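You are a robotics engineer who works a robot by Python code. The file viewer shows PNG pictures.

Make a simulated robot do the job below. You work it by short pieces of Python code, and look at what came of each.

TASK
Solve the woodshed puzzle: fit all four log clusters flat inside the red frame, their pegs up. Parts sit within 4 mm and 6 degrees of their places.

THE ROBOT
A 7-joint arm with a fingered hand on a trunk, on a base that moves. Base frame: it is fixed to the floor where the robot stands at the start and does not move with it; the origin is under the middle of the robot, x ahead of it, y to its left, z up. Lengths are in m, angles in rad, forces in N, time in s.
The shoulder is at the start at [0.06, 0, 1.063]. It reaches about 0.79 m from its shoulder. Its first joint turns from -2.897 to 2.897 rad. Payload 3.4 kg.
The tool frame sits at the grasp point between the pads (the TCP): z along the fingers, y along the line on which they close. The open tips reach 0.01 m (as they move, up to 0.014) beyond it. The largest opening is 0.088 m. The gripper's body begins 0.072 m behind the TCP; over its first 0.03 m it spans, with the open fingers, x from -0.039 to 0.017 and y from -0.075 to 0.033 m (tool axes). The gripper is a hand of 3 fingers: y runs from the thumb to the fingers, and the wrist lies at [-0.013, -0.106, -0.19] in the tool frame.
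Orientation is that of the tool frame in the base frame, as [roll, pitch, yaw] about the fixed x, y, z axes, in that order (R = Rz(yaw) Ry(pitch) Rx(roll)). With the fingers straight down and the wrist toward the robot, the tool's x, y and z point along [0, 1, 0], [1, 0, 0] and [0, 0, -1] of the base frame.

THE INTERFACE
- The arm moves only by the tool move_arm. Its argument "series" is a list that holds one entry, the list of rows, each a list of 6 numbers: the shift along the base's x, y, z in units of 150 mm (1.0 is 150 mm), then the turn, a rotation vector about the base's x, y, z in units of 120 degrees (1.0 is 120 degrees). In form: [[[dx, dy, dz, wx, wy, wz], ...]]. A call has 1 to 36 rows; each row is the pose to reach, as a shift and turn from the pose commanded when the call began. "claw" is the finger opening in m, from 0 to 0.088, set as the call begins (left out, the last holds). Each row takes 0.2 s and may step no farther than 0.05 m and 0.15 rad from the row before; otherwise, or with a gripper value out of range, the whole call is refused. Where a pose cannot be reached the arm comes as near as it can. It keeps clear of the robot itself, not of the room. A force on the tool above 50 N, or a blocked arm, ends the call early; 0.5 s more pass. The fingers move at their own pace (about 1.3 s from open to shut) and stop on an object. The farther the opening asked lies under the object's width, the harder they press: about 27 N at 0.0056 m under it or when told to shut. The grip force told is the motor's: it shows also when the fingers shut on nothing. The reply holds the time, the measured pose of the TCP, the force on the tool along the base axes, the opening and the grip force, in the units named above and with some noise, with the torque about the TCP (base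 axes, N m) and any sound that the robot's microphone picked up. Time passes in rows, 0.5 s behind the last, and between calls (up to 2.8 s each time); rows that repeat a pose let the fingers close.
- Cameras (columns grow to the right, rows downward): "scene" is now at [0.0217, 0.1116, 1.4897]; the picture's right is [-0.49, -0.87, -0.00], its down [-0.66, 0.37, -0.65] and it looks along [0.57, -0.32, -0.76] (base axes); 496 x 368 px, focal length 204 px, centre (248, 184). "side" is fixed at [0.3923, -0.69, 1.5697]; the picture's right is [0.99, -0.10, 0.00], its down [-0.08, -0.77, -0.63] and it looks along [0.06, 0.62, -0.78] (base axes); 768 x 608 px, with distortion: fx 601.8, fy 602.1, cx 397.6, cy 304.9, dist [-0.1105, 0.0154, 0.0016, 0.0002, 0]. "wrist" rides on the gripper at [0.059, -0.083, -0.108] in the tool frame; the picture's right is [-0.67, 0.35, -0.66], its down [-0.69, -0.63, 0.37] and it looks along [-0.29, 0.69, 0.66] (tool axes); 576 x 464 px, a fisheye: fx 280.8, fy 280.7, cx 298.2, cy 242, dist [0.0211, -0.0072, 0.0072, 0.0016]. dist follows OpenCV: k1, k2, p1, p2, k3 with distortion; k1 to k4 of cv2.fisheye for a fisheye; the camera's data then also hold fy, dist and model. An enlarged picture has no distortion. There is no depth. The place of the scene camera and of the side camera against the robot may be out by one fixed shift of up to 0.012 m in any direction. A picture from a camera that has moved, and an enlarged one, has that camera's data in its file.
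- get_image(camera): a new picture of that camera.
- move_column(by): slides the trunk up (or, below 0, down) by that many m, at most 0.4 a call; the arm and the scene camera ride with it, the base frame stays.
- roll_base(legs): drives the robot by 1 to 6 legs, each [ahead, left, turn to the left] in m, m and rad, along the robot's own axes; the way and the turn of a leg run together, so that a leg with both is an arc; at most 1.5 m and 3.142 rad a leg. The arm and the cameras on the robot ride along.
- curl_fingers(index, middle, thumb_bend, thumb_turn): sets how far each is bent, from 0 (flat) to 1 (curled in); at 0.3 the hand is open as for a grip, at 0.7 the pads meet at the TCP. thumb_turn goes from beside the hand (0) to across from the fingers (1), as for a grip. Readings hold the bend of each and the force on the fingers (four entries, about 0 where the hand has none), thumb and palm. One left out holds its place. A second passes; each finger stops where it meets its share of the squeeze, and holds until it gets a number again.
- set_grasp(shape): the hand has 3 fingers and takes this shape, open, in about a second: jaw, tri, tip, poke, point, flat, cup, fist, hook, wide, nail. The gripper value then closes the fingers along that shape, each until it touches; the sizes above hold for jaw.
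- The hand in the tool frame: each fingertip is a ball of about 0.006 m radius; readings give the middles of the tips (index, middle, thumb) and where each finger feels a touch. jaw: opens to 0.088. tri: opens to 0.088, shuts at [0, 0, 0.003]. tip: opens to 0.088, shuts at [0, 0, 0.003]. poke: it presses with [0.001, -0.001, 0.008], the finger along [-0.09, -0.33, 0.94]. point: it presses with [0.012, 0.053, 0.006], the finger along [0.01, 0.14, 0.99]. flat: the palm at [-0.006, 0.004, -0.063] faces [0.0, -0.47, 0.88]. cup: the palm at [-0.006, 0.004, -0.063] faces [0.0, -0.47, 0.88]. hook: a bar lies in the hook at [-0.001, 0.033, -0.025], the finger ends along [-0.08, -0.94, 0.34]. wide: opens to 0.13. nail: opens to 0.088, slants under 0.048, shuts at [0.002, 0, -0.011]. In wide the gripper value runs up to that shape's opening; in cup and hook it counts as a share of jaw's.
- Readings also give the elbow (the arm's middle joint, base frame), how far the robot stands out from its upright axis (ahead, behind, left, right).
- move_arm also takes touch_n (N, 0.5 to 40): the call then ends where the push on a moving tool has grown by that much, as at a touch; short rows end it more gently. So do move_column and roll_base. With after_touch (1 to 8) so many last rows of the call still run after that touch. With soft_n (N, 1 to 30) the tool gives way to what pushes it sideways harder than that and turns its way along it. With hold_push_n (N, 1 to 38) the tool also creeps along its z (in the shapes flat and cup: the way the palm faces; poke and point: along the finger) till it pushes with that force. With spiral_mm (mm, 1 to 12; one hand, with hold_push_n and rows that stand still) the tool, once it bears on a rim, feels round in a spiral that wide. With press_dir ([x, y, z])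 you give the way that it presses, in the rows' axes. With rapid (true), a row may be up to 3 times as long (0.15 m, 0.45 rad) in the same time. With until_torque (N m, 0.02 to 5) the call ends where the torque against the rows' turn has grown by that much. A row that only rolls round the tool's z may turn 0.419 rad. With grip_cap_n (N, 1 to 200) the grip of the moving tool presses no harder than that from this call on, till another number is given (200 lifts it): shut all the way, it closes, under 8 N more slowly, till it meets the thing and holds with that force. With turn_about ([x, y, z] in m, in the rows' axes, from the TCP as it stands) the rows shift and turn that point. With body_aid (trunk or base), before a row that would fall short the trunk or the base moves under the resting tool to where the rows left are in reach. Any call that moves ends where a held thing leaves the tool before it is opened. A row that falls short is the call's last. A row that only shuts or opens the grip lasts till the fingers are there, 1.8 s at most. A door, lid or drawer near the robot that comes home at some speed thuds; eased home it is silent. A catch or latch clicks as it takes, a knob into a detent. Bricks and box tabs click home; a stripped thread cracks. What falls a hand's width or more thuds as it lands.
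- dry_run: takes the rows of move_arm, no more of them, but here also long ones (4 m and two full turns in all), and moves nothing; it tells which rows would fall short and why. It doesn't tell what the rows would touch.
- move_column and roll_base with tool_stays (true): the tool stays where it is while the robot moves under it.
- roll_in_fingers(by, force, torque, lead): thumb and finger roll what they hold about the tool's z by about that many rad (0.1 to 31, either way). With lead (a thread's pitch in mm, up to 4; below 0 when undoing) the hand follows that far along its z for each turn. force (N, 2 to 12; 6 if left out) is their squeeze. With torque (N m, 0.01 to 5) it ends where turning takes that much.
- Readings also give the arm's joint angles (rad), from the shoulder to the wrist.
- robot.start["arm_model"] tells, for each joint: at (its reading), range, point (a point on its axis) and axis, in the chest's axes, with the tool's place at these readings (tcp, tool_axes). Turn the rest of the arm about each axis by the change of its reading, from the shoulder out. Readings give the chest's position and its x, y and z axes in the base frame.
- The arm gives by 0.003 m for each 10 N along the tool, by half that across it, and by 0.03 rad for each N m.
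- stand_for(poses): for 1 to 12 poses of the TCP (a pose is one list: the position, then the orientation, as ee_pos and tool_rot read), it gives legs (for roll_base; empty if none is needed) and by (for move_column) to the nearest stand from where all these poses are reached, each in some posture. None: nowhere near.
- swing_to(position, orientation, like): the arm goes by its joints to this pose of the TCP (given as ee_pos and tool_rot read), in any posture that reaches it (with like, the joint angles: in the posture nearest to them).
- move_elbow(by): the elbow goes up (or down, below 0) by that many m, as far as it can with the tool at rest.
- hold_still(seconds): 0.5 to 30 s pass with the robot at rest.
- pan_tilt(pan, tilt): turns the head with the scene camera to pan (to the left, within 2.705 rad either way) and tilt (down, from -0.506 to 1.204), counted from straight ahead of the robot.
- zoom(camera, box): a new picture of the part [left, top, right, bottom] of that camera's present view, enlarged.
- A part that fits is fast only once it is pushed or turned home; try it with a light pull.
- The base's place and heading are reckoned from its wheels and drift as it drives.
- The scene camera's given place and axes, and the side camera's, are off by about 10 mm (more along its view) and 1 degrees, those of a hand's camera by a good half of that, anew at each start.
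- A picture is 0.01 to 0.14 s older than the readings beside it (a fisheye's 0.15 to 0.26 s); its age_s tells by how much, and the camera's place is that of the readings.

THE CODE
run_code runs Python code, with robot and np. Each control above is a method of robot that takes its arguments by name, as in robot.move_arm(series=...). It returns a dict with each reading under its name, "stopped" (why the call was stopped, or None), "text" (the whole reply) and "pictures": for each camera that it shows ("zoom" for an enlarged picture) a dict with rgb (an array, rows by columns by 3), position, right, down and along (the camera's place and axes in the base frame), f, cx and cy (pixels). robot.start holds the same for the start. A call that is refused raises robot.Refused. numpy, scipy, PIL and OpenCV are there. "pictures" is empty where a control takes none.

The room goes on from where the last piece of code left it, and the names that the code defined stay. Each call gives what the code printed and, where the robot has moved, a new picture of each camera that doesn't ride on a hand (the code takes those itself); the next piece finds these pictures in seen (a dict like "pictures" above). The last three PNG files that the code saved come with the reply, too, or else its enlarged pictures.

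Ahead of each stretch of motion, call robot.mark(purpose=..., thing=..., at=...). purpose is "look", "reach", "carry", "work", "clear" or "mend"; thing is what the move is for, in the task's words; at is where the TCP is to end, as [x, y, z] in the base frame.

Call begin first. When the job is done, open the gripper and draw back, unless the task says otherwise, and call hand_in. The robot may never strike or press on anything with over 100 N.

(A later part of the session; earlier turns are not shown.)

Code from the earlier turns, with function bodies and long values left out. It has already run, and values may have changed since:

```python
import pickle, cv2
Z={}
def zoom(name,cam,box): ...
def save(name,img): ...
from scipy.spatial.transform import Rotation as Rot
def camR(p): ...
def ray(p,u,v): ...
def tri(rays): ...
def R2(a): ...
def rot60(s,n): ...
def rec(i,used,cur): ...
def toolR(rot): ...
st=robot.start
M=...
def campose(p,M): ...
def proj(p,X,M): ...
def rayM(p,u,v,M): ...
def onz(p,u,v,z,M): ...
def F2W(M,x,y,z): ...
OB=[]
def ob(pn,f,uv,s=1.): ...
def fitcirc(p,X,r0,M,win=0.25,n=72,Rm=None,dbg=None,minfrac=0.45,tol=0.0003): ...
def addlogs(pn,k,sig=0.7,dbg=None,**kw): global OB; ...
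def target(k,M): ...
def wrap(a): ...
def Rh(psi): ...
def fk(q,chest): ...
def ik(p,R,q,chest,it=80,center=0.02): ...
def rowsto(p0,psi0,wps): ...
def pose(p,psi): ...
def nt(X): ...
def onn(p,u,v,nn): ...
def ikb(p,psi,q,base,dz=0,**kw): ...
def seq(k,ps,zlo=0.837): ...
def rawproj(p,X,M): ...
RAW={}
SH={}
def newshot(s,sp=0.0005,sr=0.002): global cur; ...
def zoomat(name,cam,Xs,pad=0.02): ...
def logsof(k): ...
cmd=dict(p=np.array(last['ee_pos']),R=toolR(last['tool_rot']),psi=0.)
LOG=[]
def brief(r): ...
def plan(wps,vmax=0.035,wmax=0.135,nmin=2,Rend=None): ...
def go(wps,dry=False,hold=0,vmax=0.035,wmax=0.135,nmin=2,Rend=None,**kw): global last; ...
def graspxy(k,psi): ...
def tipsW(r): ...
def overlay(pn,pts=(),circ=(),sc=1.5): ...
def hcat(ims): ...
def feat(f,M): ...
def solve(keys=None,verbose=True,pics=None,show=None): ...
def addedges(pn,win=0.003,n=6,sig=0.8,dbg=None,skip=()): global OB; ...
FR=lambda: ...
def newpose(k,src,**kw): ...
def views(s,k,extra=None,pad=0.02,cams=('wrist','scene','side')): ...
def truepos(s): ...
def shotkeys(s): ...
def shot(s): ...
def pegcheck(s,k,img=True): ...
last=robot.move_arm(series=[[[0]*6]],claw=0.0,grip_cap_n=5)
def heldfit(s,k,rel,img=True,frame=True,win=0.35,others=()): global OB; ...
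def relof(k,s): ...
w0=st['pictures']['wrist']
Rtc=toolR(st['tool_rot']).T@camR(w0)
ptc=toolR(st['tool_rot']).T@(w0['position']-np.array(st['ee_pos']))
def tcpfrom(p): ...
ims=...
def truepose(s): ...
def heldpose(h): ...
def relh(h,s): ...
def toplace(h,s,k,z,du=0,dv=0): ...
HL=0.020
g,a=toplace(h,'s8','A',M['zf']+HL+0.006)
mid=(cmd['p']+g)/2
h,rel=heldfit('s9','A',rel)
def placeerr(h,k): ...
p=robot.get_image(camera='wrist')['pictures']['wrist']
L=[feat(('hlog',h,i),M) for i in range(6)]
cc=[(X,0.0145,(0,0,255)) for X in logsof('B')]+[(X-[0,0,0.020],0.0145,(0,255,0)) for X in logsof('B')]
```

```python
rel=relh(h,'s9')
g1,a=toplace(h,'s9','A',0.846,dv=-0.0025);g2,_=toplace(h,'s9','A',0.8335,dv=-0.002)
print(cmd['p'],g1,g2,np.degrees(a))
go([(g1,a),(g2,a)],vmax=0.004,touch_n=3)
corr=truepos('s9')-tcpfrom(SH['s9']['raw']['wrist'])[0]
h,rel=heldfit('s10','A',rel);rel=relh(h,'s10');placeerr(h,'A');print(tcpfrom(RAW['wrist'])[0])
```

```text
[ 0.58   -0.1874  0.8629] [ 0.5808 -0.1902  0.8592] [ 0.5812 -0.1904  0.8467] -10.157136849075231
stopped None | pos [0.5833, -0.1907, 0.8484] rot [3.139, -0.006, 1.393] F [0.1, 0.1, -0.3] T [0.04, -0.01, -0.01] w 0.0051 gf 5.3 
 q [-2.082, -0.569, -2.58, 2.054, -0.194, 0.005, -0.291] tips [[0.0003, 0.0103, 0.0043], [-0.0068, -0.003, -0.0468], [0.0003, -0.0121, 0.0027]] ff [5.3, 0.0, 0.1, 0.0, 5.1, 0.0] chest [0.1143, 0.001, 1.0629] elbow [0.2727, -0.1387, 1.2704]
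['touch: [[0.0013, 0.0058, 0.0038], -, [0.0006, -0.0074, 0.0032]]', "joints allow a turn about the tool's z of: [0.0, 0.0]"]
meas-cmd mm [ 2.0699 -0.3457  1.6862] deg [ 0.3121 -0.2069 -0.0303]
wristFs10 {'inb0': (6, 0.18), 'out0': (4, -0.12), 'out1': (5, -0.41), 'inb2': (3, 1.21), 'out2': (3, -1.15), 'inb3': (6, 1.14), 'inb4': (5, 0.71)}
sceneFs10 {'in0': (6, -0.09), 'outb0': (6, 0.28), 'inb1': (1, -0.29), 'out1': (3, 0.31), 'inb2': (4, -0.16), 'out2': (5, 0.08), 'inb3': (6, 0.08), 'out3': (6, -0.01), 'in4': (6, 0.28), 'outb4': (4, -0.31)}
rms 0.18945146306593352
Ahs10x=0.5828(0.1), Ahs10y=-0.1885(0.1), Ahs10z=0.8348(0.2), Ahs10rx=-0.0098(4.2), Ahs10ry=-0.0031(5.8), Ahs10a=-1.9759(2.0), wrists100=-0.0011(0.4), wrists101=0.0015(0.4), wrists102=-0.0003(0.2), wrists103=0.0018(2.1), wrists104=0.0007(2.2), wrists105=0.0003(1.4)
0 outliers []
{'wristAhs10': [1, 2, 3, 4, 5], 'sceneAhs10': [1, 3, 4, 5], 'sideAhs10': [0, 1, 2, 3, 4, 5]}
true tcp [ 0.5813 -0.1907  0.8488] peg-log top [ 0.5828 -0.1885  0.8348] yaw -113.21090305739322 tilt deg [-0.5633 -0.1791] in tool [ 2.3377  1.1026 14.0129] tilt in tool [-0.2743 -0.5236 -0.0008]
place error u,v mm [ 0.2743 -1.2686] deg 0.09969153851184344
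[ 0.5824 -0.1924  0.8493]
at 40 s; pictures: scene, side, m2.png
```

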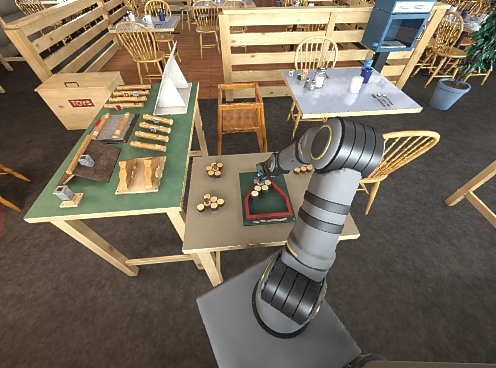

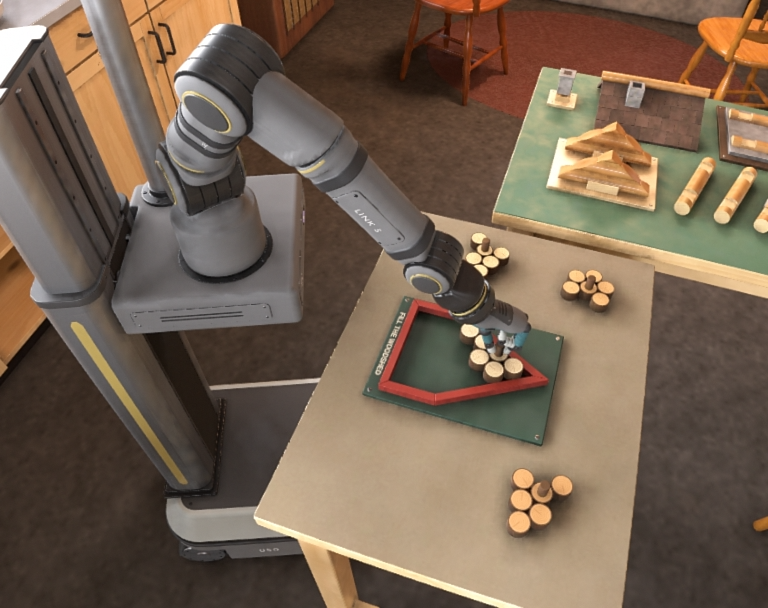

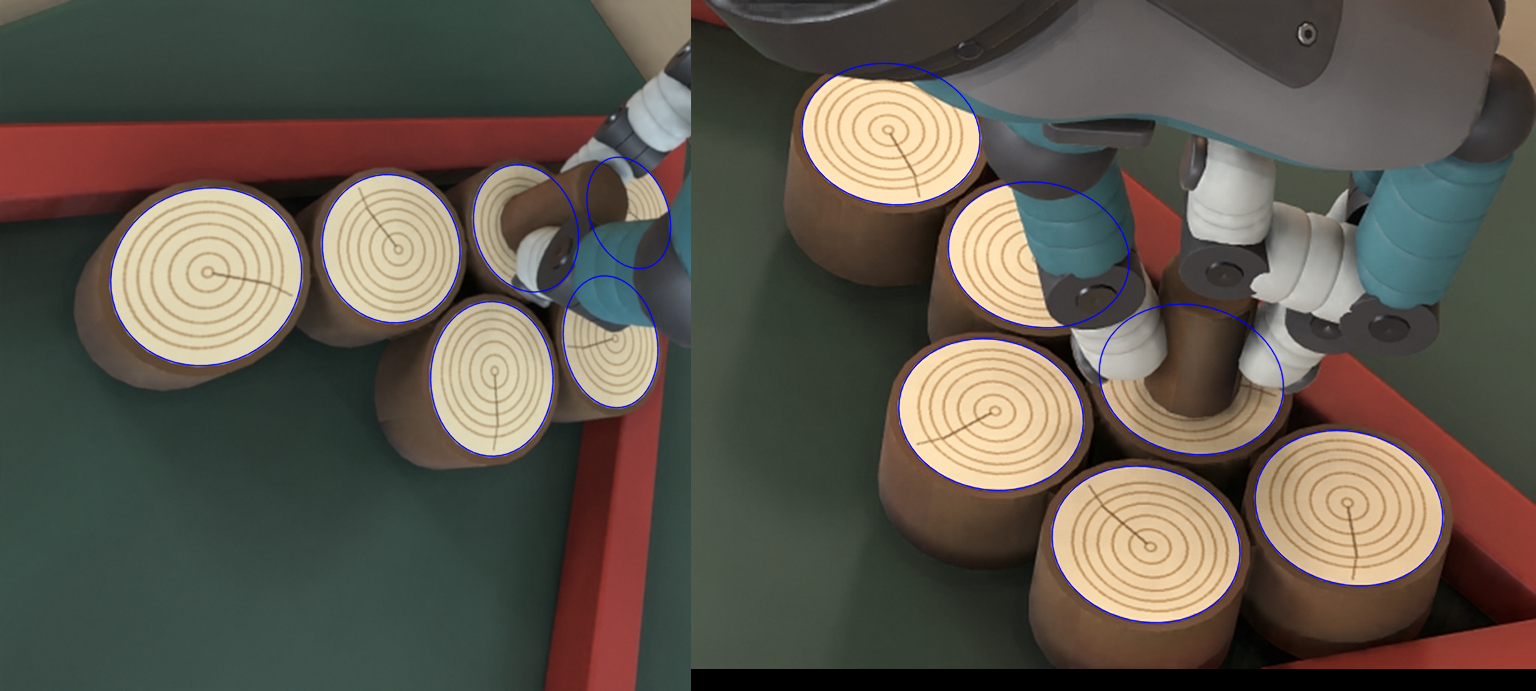

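```python
g1,a=toplace(h,'s10','A',0.832,dv=0.0008);g2,_=toplace(h,'s10','A',0.8278,dv=0.0008)
go([(g1,a),(g2,a)],vmax=0.002,touch_n=2)
corr=truepos('s10')-tcpfrom(SH['s10']['raw']['wrist'])[0]
h,rel=heldfit('s11','A',rel);rel=relh(h,'s11');placeerr(h,'A');print(tcpfrom(RAW['wrist'])[0])
```

```text
stopped stopped in row 6: the force on the tool changed by as much as was asked; the commanded pose now lies on the row's line, as far along as the tool got | pos [0.5829, -0.1925, 0.8425] rot [-3.131, -0.005, 1.393] F [-0.3, 0.1, 1.7] T [0.0, -0.02, -0.02] w 0.005 gf 5.2 
 q [-2.005, -0.621, -2.487, 2.046, -1.529, 0.066, 1.002] tips [[0.0003, 0.0103, 0.0043], [-0.0068, -0.003, -0.0468], [0.0003, -0.0121, 0.0027]] ff [5.4, 0.1, 0.1, 0.0, 5.8, 0.1] chest [0.1141, 0.001, 1.0631] elbow [0.2645, -0.1458, 1.2606]
['touch: [[0.0008, 0.006, 0.004], -, [0.0004, -0.0071, 0.0032]]', "joints allow a turn about the tool's z of: [2.793, 0.0]", "stopped in row 6: the force on the tool changed by as much as was asked; the commanded pose now lies on the row's line, as far along as the tool got"]
meas-cmd mm [-0.4167 -1.2757  0.6957] deg [0.3896 0.5464 0.0714]
wristFs11 {'inb0': (6, -0.01), 'out0': (4, 0.07), 'out1': (5, -0.49), 'inb2': (3, 1.19), 'out2': (4, -1.19), 'inb3': (6, 1.14), 'inb4': (5, 0.25)}
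sceneFs11 {'in0': (5, -0.01), 'outb0': (6, 0.17), 'out1': (3, 0.17), 'inb2': (4, -0.19), 'out2': (5, 0.11), 'inb3': (6, 0.01), 'out3': (6, 0.08), 'in4': (6, 0.24), 'outb4': (4, -0.28)}
rms 0.2025718696852396
Ahs11x=0.5820(0.1), Ahs11y=-0.1876(0.1), Ahs11z=0.8293(0.2), Ahs11rx=0.0006(4.1), Ahs11ry=0.0012(5.7), Ahs11a=-1.9750(2.0), wrists110=-0.0010(0.3), wrists111=0.0013(0.3), wrists112=0.0008(0.2), wrists113=0.0003(2.1), wrists114=-0.0000(2.1), wrists115=0.0024(1.4)
0 outliers []
{'wristAhs11': [1, 2, 3, 4, 5], 'sceneAhs11': [1, 2, 3, 4, 5], 'sideAhs11': [0, 1, 2, 3, 4, 5]}
true tcp [ 0.5807 -0.1902  0.8426] peg-log top [ 0.582  -0.1876  0.8293] yaw -113.15657689875498 tilt deg [0.0333 0.0686] in tool [ 2.7357  0.9676 13.2912] tilt in tool [0.0734 0.0208 0.    ]
place error u,v mm [-0.1987 -2.3096] deg 0.15401769715010274
[ 0.5816 -0.1917  0.8418]
at 42 s; pictures: scene, side, m2.png
```

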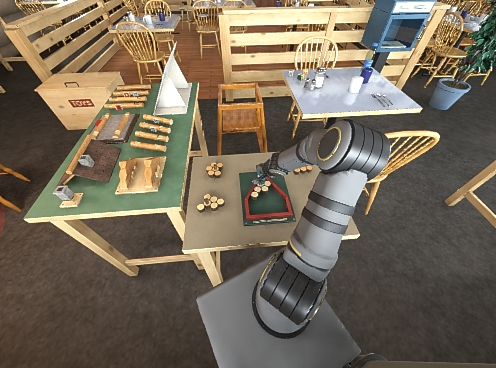

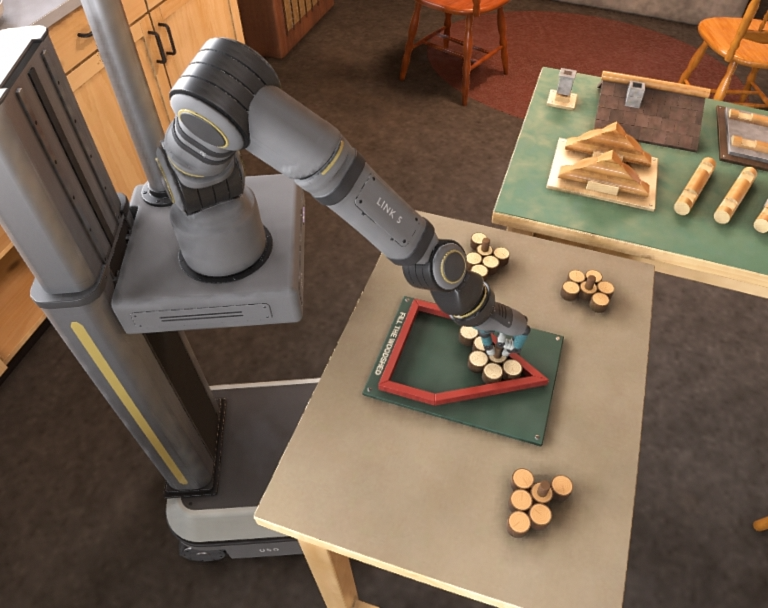

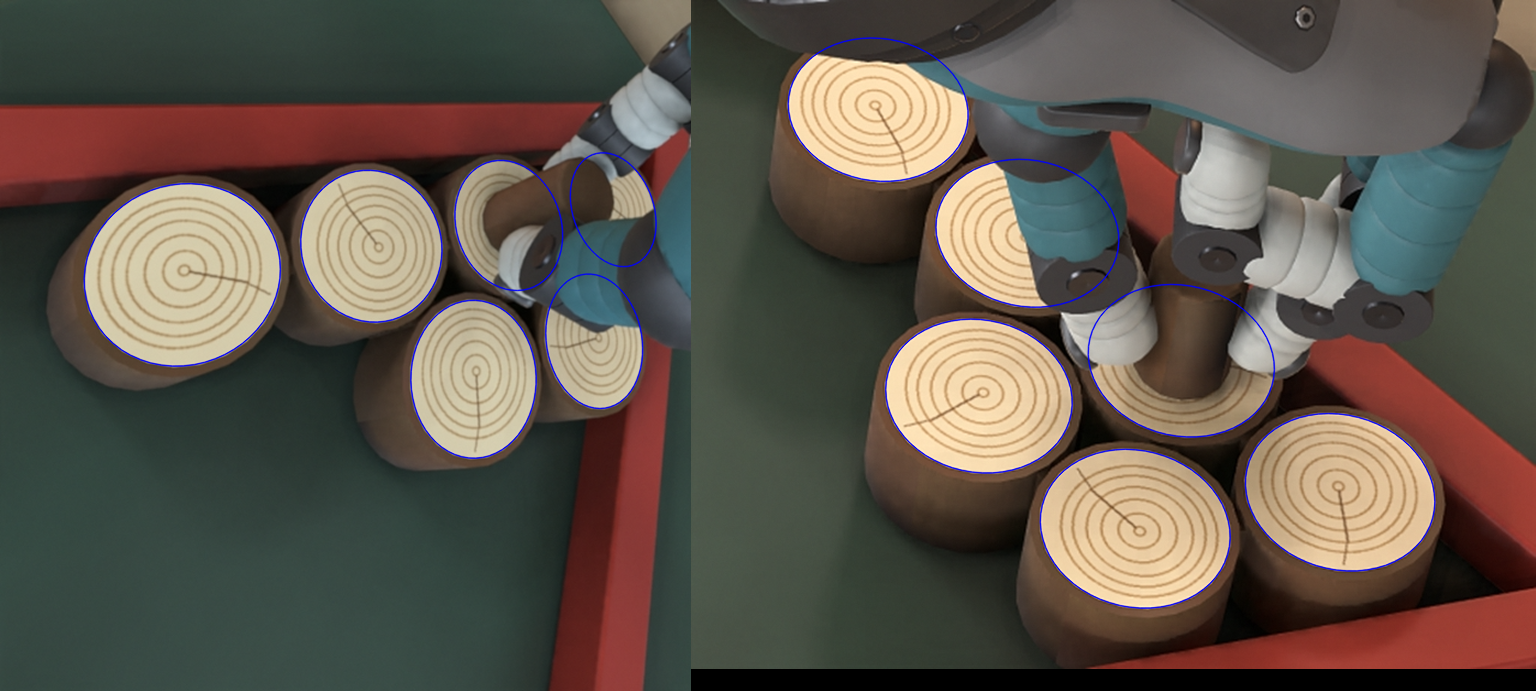

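```python
cmd['R']=LOG[-1][0]['R']
g1,a=toplace(h,'s11','A',0.8298,dv=0.001)
robot.mark(purpose='work',thing='log cluster (near right)',at=g1.tolist())
go([(g1,a)],vmax=0.0015)
corr=truepos('s11')-tcpfrom(SH['s11']['raw']['wrist'])[0]
h,rel=heldfit('s12','A',rel);rel=relh(h,'s12');placeerr(h,'A');print(tcpfrom(RAW['wrist'])[0])
```

```text
stopped None | pos [0.5883, -0.1943, 0.8418] rot [-3.138, -0.002, 1.394] F [-1.2, 0.5, -0.4] T [0.02, 0.0, 0.0] w 0.0095 gf 2.7 
 q [-1.92, -0.681, -2.382, 2.03, -1.607, 0.131, 1.023] tips [[0.001, 0.009, 0.0028], [-0.007, -0.0022, -0.0464], [-0.0001, -0.013, 0.003]] ff [2.7, 0.0, 0.0, 0.0, 4.1, 0.0] chest [0.1142, 0.0011, 1.0631] elbow [0.2593, -0.1611, 1.2511]
['touch: [[0.0021, 0.0053, 0.003], -, [0.0025, -0.0079, 0.003]]', "joints allow a turn about the tool's z of: [0.0, 0.0]"]
meas-cmd mm [ 4.6068 -2.5662 -1.2909] deg [0.1495 0.1821 0.2814]
wristFs12 {'inb0': (5, -0.09), 'out0': (4, 0.46), 'inb1': (1, -0.9), 'out1': (5, 1.2), 'inb2': (4, -1.95), 'out2': (4, 2.15), 'inb3': (5, -1.49), 'inb4': (3, 2.38)}
sceneFs12 {'in0': (6, -0.17), 'outb0': (6, 0.33), 'inb1': (1, -0.29), 'out1': (3, 0.36), 'inb2': (4, -0.05), 'out2': (5, 0.02), 'inb3': (6, 0.19), 'out3': (6, -0.12), 'in4': (6, 0.24), 'outb4': (4, -0.34)}
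rms 0.25748858345964454
Ahs12x=0.5859(0.1), Ahs12y=-0.1894(0.1), Ahs12z=0.8296(0.2), Ahs12rx=0.0007(4.3), Ahs12ry=0.0107(5.8), Ahs12a=-1.9779(2.1), wrists120=-0.0021(0.4), wrists121=0.0019(0.4), wrists122=-0.0009(0.2), wrists123=0.0023(2.3), wrists124=0.0011(2.2), wrists125=0.0009(1.5)
0 outliers []
{'wristAhs12': [1, 2, 3, 4, 5], 'sceneAhs12': [1, 3, 4, 5], 'sideAhs12': [0, 1, 2, 3, 5]}
true tcp [ 0.5852 -0.1928  0.8427] peg-log top [ 0.5859 -0.1894  0.8296] yaw -113.32275661188582 tilt deg [0.0402 0.6156] in tool [ 3.4048  0.165  13.0573] tilt in tool [ 0.613  -0.0699  0.0006]
place error u,v mm [-0.0839  1.9236] deg -0.012162015980733767
[ 0.5874 -0.195   0.8438]
at 43 s; pictures: scene, side, m2.png
```

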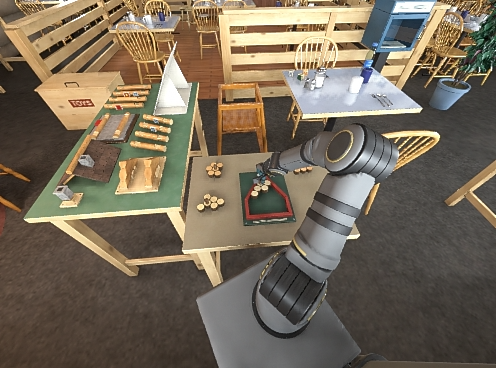

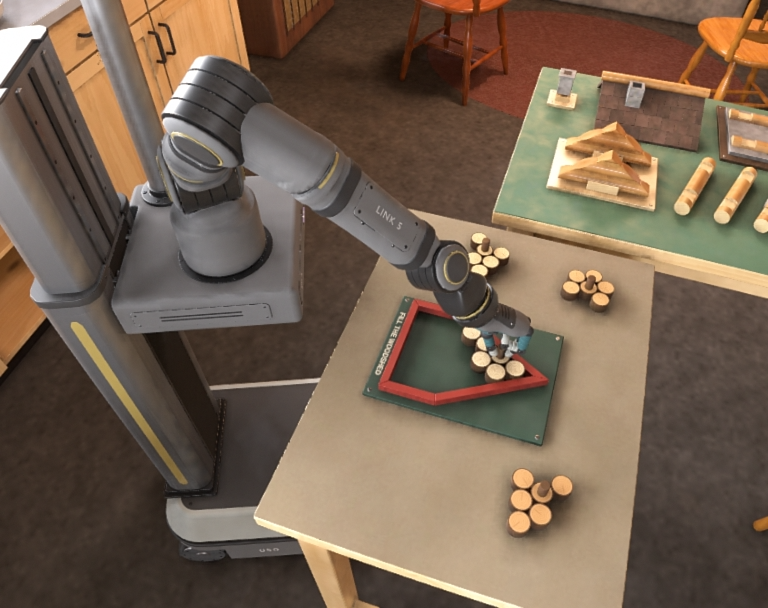

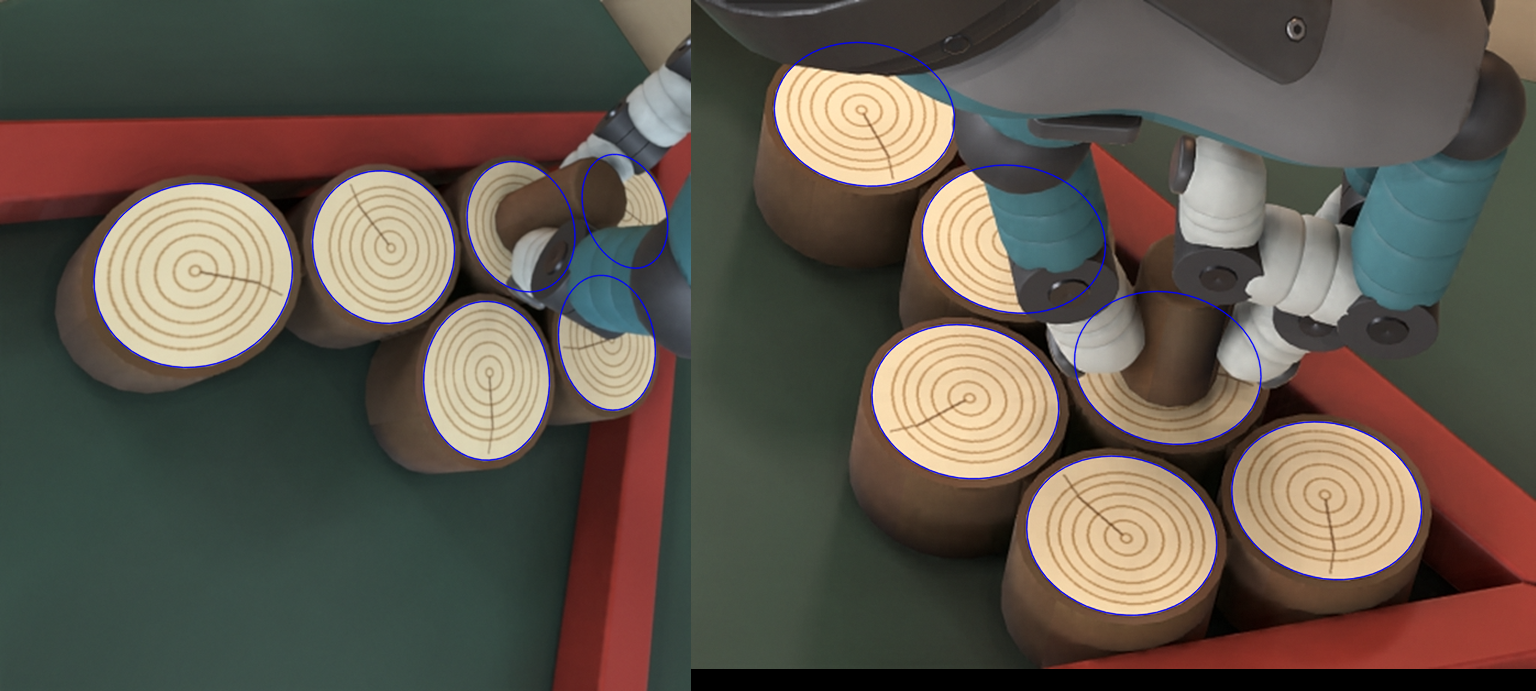

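```python
cmd['p']=truepos('s12')
turn={k:wrap(target(k,M)[1]-M[k+'a']) for k in 'BCD'}
def seq(k,ps):
    a=np.radians(ps);P=np.array([M[k+'x'],M[k+'y'],0]);T=np.r_[target(k,M)[0],0];up=np.array([0,0,1.])
    return [(P+up*0.88,a),(P+up*0.834,a),(P+up*0.885,a),((P+T)/2+up*0.895,a+turn[k]/2),(T+up*0.885,a+turn[k]),(T+up*0.842,a+turn[k]),(T+up*0.885,a+turn[k])]
w0_=[(cmd['p']+[0,0,0.04],cmd['psi'])]
for od in [[('B',33)],[('B',25)],[('B',15)],[('B',25),('C',80),('D',55)],[('B',25),('C',80),('D',45)],[('C',80),('B',25),('D',45)],[('D',50),('C',-100),('B',25)]]:
    w=list(w0_)
    for k,ps in od: w+=seq(k,ps)
    try: print(od,robot.dry_run(series=[rowsto(cmd['p'],cmd['psi'],w)])['text'].split('\nfingertips')[0])
    except robot.Refused as e: print('ref',e)
```

```text
[('B', 33)] would fall short: row 2, 3, 4 (row 2: joint 2 at its end (1 is at the shoulder); short by 0.011 m and 0.035 rad; another posture of the arm reaches the last pose; with body_aid the robot looks for a place from which the rows are in reach)
[('B', 25)] every row is in reach
[('B', 15)] every row is in reach
[('B', 25), ('C', 80), ('D', 55)] every row is in reach
[('B', 25), ('C', 80), ('D', 45)] every row is in reach
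[('C', 80), ('B', 25), ('D', 45)] every row is in reach
[('D', 50), ('C', -100), ('B', 25)] every row is in reach
at 43 s; pictures: scene, side
```

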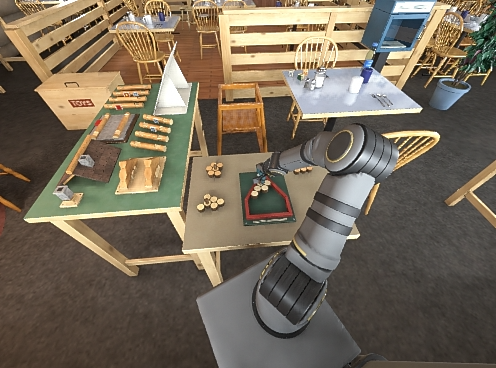

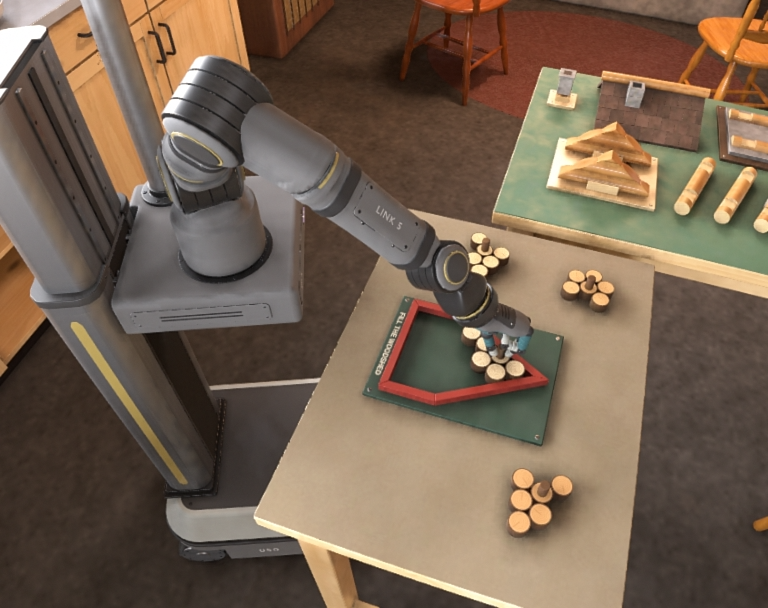

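```python
def release():
    global last
    last=robot.move_arm(series=[[[0]*6]],claw=0.03);brief(last)
robot.mark(purpose='clear',thing='log cluster (near right)',at=(cmd['p']+[0,0,0.035]).tolist())
release()
a=np.radians(80);PEG_T=np.array([0.001,0.0008,0]);g=np.r_[graspxy('C',a),M['zt']+0.042]
p0=cmd['p'].copy()
robot.mark(purpose='reach',thing='log cluster (near left)',at=g.tolist())
go([(p0+[0,0,0.03],cmd['psi']+0.02),(np.r_[(p0[:2]+g[:2])/2,0.895],(cmd['psi']+a)/2),(np.r_[g[:2]+[-0.001,-0.012],0.878],a-0.06),(g,a)])
e=pegcheck('s13','C');print(tcpfrom(RAW['wrist'])[0])
def restfit(k,src,s,cams=('side','scene')):
    """pose of a cluster that lies on the board"""
    global OB
    for x in 'xya': M[k+x]=M[src+x]
    M[k+'z']=M['zb']+0.0197;M[k+'rx']=M[k+'ry']=0.
    L=np.array([feat(('hlog',k,i),M) for i in range(6)]);pics=[];cnt={}
    for c in cams:
        if zoomat(c+k+s,c,L,0.02) is None: continue
        pics.append(c+k+s);cnt[c]=[]
        for i,X in enumerate(L):
            r=fitcirc(Z[c+k+s],X,0.0132,M)
            if r is not None: ob(c+k+s,('hlog',k,i),r[0],0.7*(1 if r[2]>0.75 else 2));cnt[c].append(i)
    solve([k+x for x in 'xya'],pics=pics,verbose=False);print(k,cnt,end=' ');placeerr(k,k[0])
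restfit('Ap13','Ahs12','s13')
```

```text
stopped None | pos [0.5887, -0.1945, 0.8422] rot [-3.138, -0.001, 1.39] F [0.1, -0.4, 0.1] T [-0.01, 0.02, 0.01] w 0.0279 gf 0.1 
 q [-1.92, -0.679, -2.382, 2.03, -1.604, 0.129, 1.021] tips [[-0.0003, 0.0212, 0.0047], [-0.0072, -0.0037, -0.0398], [0.0002, -0.0219, 0.0038]] ff [0.0, 0.1, 0.0, 0.0, 0.1, 0.0] chest [0.1143, 0.0009, 1.0631] elbow [0.2593, -0.1611, 1.2511]
['mean force: [-0.51, 0.31, 0.16]', "joints allow a turn about the tool's z of: [0.0, 0.0]"]
stopped None | pos [0.6085, 0.0412, 0.8635] rot [-3.134, 0.001, 2.967] F [0.3, -0.3, -0.6] T [-0.01, -0.05, -0.02] w 0.0281 gf 0.1 
 q [-2.121, -1.236, -1.864, 1.681, -0.649, 0.894, -1.14] tips [[-0.0003, 0.0212, 0.0047], [-0.0072, -0.0037, -0.0398], [0.0002, -0.0219, 0.0038]] ff [0.0, 0.0, 0.1, 0.0, 0.0, 0.1] chest [0.1143, 0.0001, 1.065] elbow [0.3288, -0.1975, 1.14]
["joints allow a turn about the tool's z of: [1.047, -2.269]"]
meas-cmd mm [ 3.1436 -0.4715  0.1814] deg [-0.4384  0.0191 -0.0036]
wristCs13 C [(0, 13.24, 1.0, [2.9, -1.1]), (1, 13.23, 0.81, [2.9, -1.0]), (3, 13.23, 1.0, [2.9, -1.0]), (4, 13.23, 1.0, [2.9, -0.9]), (5, 13.22, 1.0, [2.9, -0.9])]
sceneCs13 C [(0, 13.25, 1.0, [0.4, -0.2]), (1, 13.24, 0.82, [0.4, -0.1]), (2, 13.22, 0.76, [0.4, -0.1]), (3, 13.23, 1.0, [0.4, -0.2]), (4, 13.24, 1.0, [0.4, -0.2]), (5, 13.24, 1.0, [0.4, -0.1])]
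sideCs13 C [(0, 13.21, 0.75, [-0.1, -0.1]), (1, 13.23, 0.78, [-0.1, -0.0]), (2, 13.23, 1.0, [-0.1, -0.0]), (3, 13.23, 1.0, [-0.1, -0.0]), (4, 13.23, 1.0, [-0.1, -0.0]), (5, 13.23, 1.0, [-0.1, 0.0])]
true [0.6073 0.0396 0.8641] peg in tool [ 3.2874  2.7538 42.8044]
[0.6102 0.0388 0.8639]
Ap13 {'side': [0, 1, 2, 3, 4, 5], 'scene': [0, 1, 2, 3, 4, 5]} place error u,v mm [-0.0229  1.9197] deg -0.021777428532469917
at 48 s; pictures: scene, side, m2.png
```

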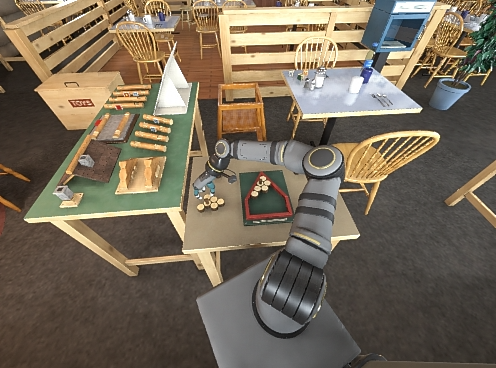

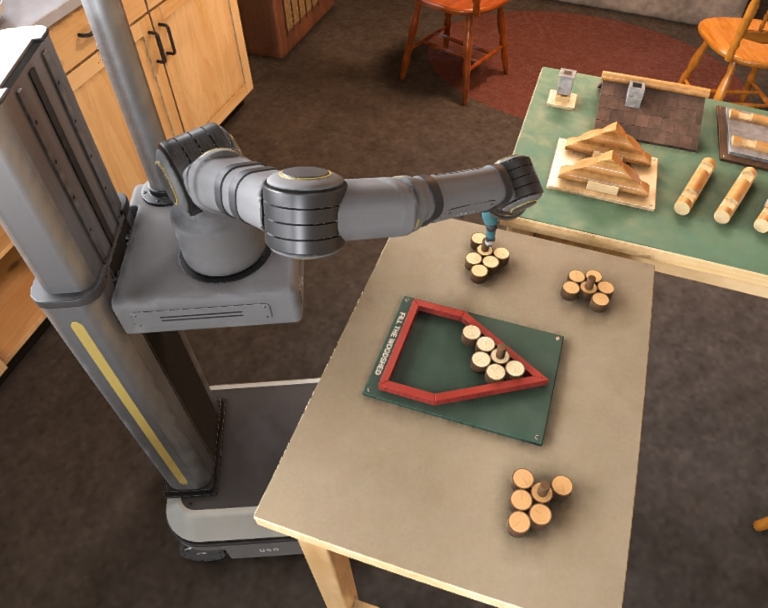

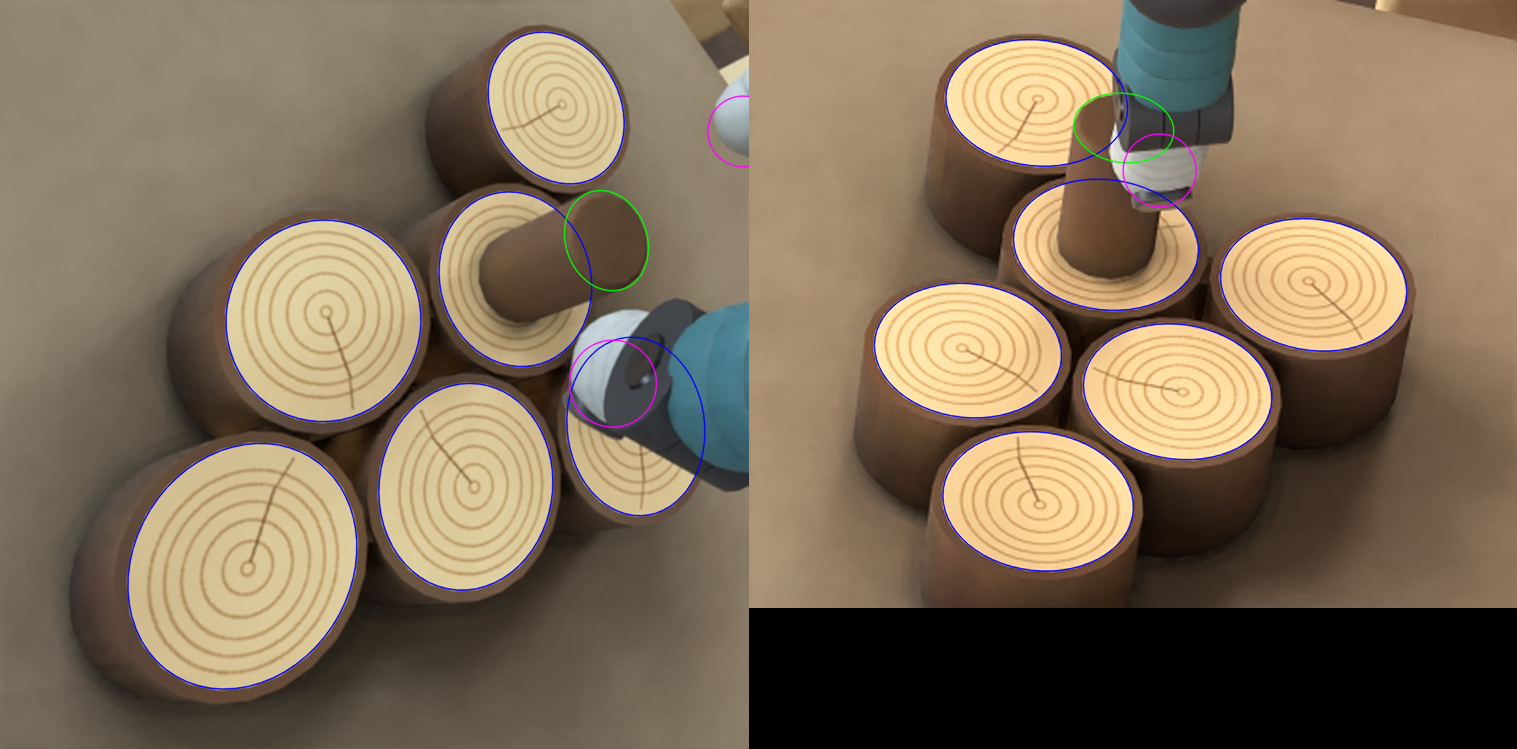

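```python
PEG_T=np.array([0.0013,0.0009,0])
def descend(sprev,s,k):
    global last
    p_,R_=truepose(sprev);cmd['p']=p_.copy();a=cmd['psi']
    g=np.r_[np.array([M[k+'x'],M[k+'y']])-(R_@PEG_T)[:2],M['zt']+0.0135]
    go([(np.r_[g[:2],g[2]+0.016],a),(g,a)],vmax=0.008)
    e=pegcheck(s,k)
    if abs(e[0]-PEG_T[0])<0.0013 and abs(e[1]-PEG_T[1])<0.003 and 0.011<e[2]<0.017:
        last=robot.move_arm(series=[[[0]*6]],claw=0.0,grip_cap_n=5);brief(last);return True
    print('NOT CLOSED');return False
robot.mark(purpose='reach',thing='log cluster (near left)',at=[M['Cx'],M['Cy'],0.835])
ok=descend('s13','s14','C')
```

```text
stopped None | pos [0.6066, 0.0427, 0.8331] rot [-3.134, 0.001, 2.966] F [-0.6, 0.4, 0.4] T [0.0, 0.03, 0.01] w 0.0281 gf 0.0 
 q [-2.159, -1.236, -1.962, 1.686, -0.606, 0.81, -1.199] tips [[-0.0003, 0.0212, 0.0047], [-0.0072, -0.0037, -0.0398], [0.0002, -0.0219, 0.0038]] ff [0.0, 0.0, 0.0, 0.0, 0.0, 0.0] chest [0.1144, 0.0001, 1.0651] elbow [0.3384, -0.1895, 1.1393]
["joints allow a turn about the tool's z of: [0.873, -2.269]"]
meas-cmd mm [ 0.9652  1.1787 -1.7186] deg [-0.4384  0.0193 -0.0609]
wristCs14 C [(0, 13.08, 0.88, [0.3, -2.0]), (1, 13.09, 0.53, [0.3, -1.6]), (3, 13.08, 1.0, [0.6, -1.3]), (4, 13.09, 0.75, [0.2, -1.1]), (5, 13.09, 1.0, [0.5, -0.9])]
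sceneCs14 C [(0, 13.24, 0.93, [0.5, -0.1]), (1, 13.25, 0.82, [0.5, -0.1]), (2, 13.22, 0.62, [0.4, -0.1]), (3, 13.23, 1.0, [0.5, -0.1]), (4, 13.71, 0.64, [0.8, 0.4]), (5, 13.25, 1.0, [0.5, -0.1])]
sideCs14 C [(0, 13.2, 0.6, [-0.1, -0.1]), (1, 13.24, 0.58, [-0.1, -0.0]), (2, 13.22, 1.0, [-0.1, -0.0]), (3, 13.23, 1.0, [-0.1, -0.0]), (4, 13.22, 0.92, [-0.1, -0.0]), (5, 13.23, 1.0, [-0.1, 0.0])]
true [0.6056 0.0429 0.8353] peg in tool [ 1.0166 -0.3628 14.0044]
stopped None | pos [0.6065, 0.0428, 0.8329] rot [-3.134, 0.001, 2.966] F [-0.1, -0.3, 0.5] T [0.0, 0.02, 0.02] w 0.0074 gf 2.8 
 q [-2.159, -1.236, -1.962, 1.686, -0.607, 0.81, -1.197] tips [[0.0005, 0.0109, 0.0035], [-0.0069, -0.0028, -0.0452], [0.0008, -0.0123, 0.0027]] ff [4.5, 0.0, 0.1, 0.0, 4.4, 0.0] chest [0.1144, 0.0001, 1.0651] elbow [0.3384, -0.1895, 1.1393]
['mean force: [-0.09, -0.08, 0.23]', 'touch: [[-0.0001, 0.0071, 0.0046], -, [-0.0013, -0.0074, 0.0025]]', "joints allow a turn about the tool's z of: [0.873, -2.269]"]
at 52 s; pictures: scene, side, m2.png
```

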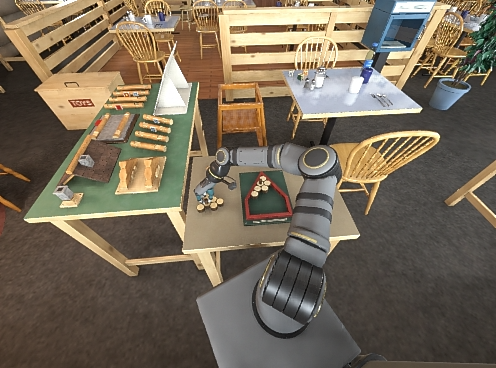

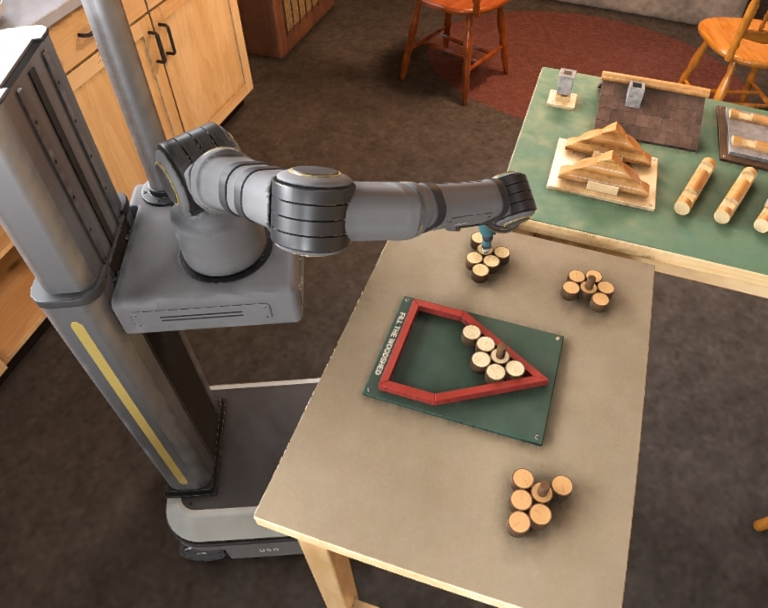

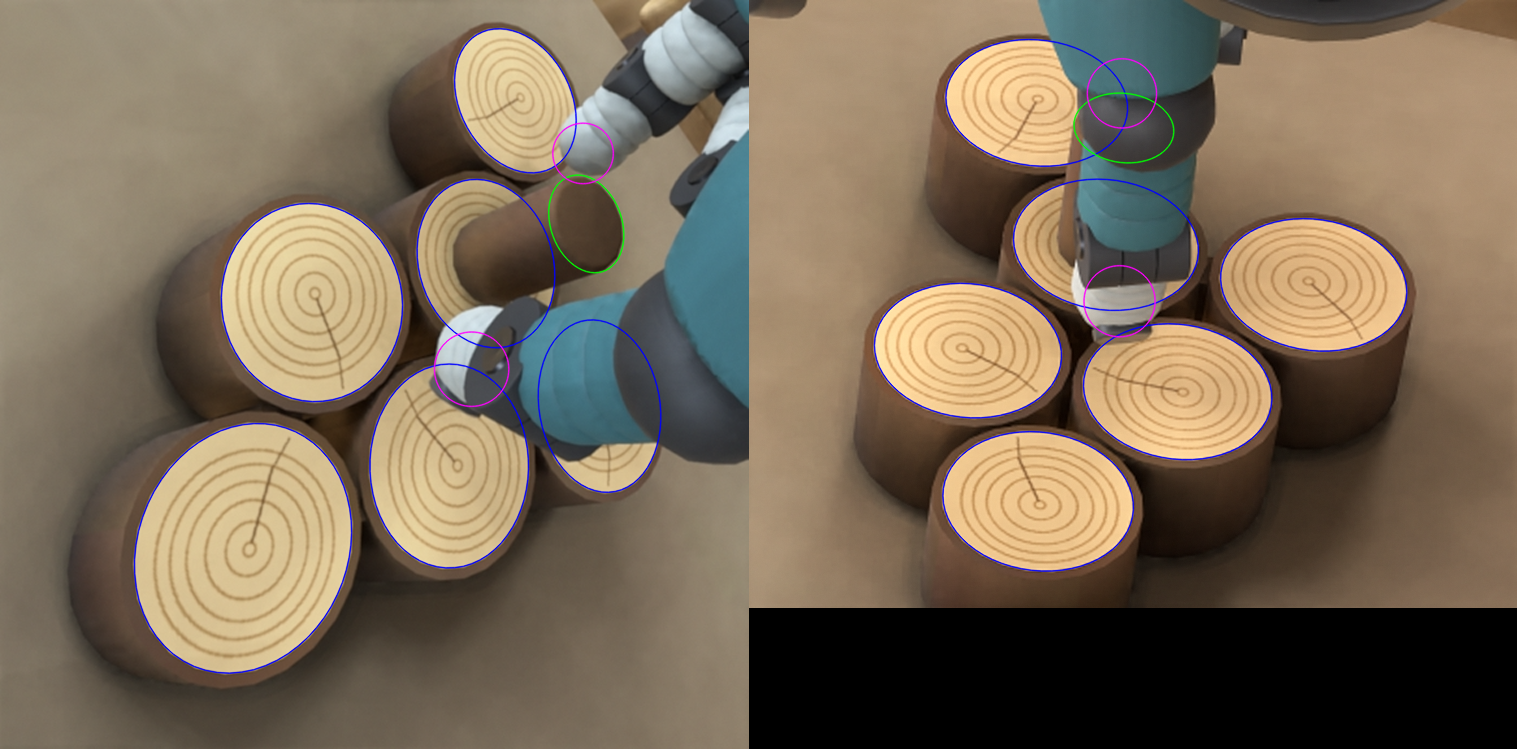

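```python
corr=truepos('s14')-tcpfrom(SH['s14']['raw']['wrist'])[0]
h,rel=heldfit('s15','C',relof('C','s14'),img=False,frame=False);rel=relh(h,'s15')
g,a=toplace(h,'s15','C',0.855,du=-0.0003,dv=-0.001);p0=cmd['p'].copy();a0=cmd['psi'];print(g,np.degrees(a))
robot.mark(purpose='carry',thing='log cluster (near left)',at=[g[0],g[1],0.843])
go([(p0+[0,0,0.02],a0),(np.r_[p0[:2]*0.7+g[:2]*0.3,0.893],a0*0.65+a*0.35),(np.r_[p0[:2]*0.08+g[:2]*0.92,0.89],a),(g,a)],vmax=0.026)
h,rel=heldfit('s16','C',rel);rel=relh(h,'s16');placeerr(h,'C');print(tcpfrom(RAW['wrist'])[0])
```

```text
rms 0.2526846137956956
Chs15x=0.6055(0.2), Chs15y=0.0443(0.6), Chs15z=0.8212(0.6), Chs15rx=-0.0005(3.0), Chs15ry=-0.0008(3.7), Chs15a=0.7135(1.7), wrists150=-0.0015(0.4), wrists151=0.0002(0.6), wrists152=0.0001(0.7), wrists153=0.0006(2.6), wrists154=0.0009(2.8), wrists155=0.0009(2.1)
0 outliers []
{'wristChs15': [0, 1, 2, 3, 4, 5], 'sceneChs15': [0, 1, 3, 4, 5], 'sideChs15': [0, 1, 2, 3, 4, 5]}
true tcp [0.605  0.0428 0.8337] peg-log top [0.6055 0.0443 0.8212] yaw 40.88300948074771 tilt deg [-0.0278 -0.0432] in tool [-0.1901  1.6875 12.401 ] tilt in tool [ 0.0198 -0.0474  0.0003]
[ 0.5224 -0.1961  0.8674] 45.806395923347196
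stopped None | pos [0.5245, -0.197, 0.8709] rot [-3.14, 0.001, 2.373] F [0.1, 0.1, -0.3] T [0.0, -0.02, -0.02] w 0.004 gf 3.0 
 q [-1.424, -1.115, -1.89, 1.841, -0.527, 0.819, -1.206] tips [[0.0006, 0.0114, 0.0041], [-0.0063, -0.0034, -0.0465], [0.0008, -0.0123, 0.0027]] ff [4.0, 0.0, 0.0, 0.0, 3.9, 0.0] chest [0.1139, -0.0003, 1.0651] elbow [0.1687, -0.2418, 1.1711]
['touch: [[0.0, 0.0071, 0.0035], -, [-0.0017, -0.0073, 0.0031]]', "joints allow a turn about the tool's z of: [1.047, -2.443]"]
meas-cmd mm [ 2.0577 -0.9415  3.4879] deg [-0.1054  0.0224  0.1564]
wristFs16 {'inb0': (6, 0.51), 'out1': (2, 0.45), 'out2': (5, 1.04), 'inb3': (6, -0.27), 'out3': (6, 0.98), 'out4': (6, 0.8)}
sceneFs16 {'in0': (4, -0.01), 'outb0': (6, 0.24), 'inb1': (1, -0.15), 'out1': (6, 0.19), 'inb3': (6, 0.03), 'out3': (6, 0.02), 'in4': (6, 0.22), 'outb4': (4, -0.24)}
rms 0.3376869643147431
Chs16x=0.5248(0.1), Chs16y=-0.1964(0.1), Chs16z=0.8569(0.2), Chs16rx=0.0079(5.5), Chs16ry=-0.0089(3.9), Chs16a=0.1148(2.2), wrists160=-0.0005(0.3), wrists161=-0.0005(0.4), wrists162=-0.0003(0.3), wrists163=0.0079(2.8), wrists164=0.0001(2.2), wrists165=-0.0001(1.7)
0 outliers []
{'wristChs16': [0, 1, 2, 3, 4, 5], 'sceneChs16': [0, 1, 3, 4, 5], 'sideChs16': [1, 2, 3, 4, 5]}
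true tcp [ 0.5235 -0.1974  0.8698] peg-log top [ 0.5248 -0.1964  0.8569] yaw 6.576043690655365 tilt deg [ 0.45   -0.5115] in tool [-0.2585  1.5709 12.9044] tilt in tool [-0.6792 -0.0538 -0.0016]
place error u,v mm [0.4615 0.5604] deg -0.11336171343953383
[ 0.5241 -0.1978  0.87  ]
at 55 s; pictures: scene, side, m2.png
```

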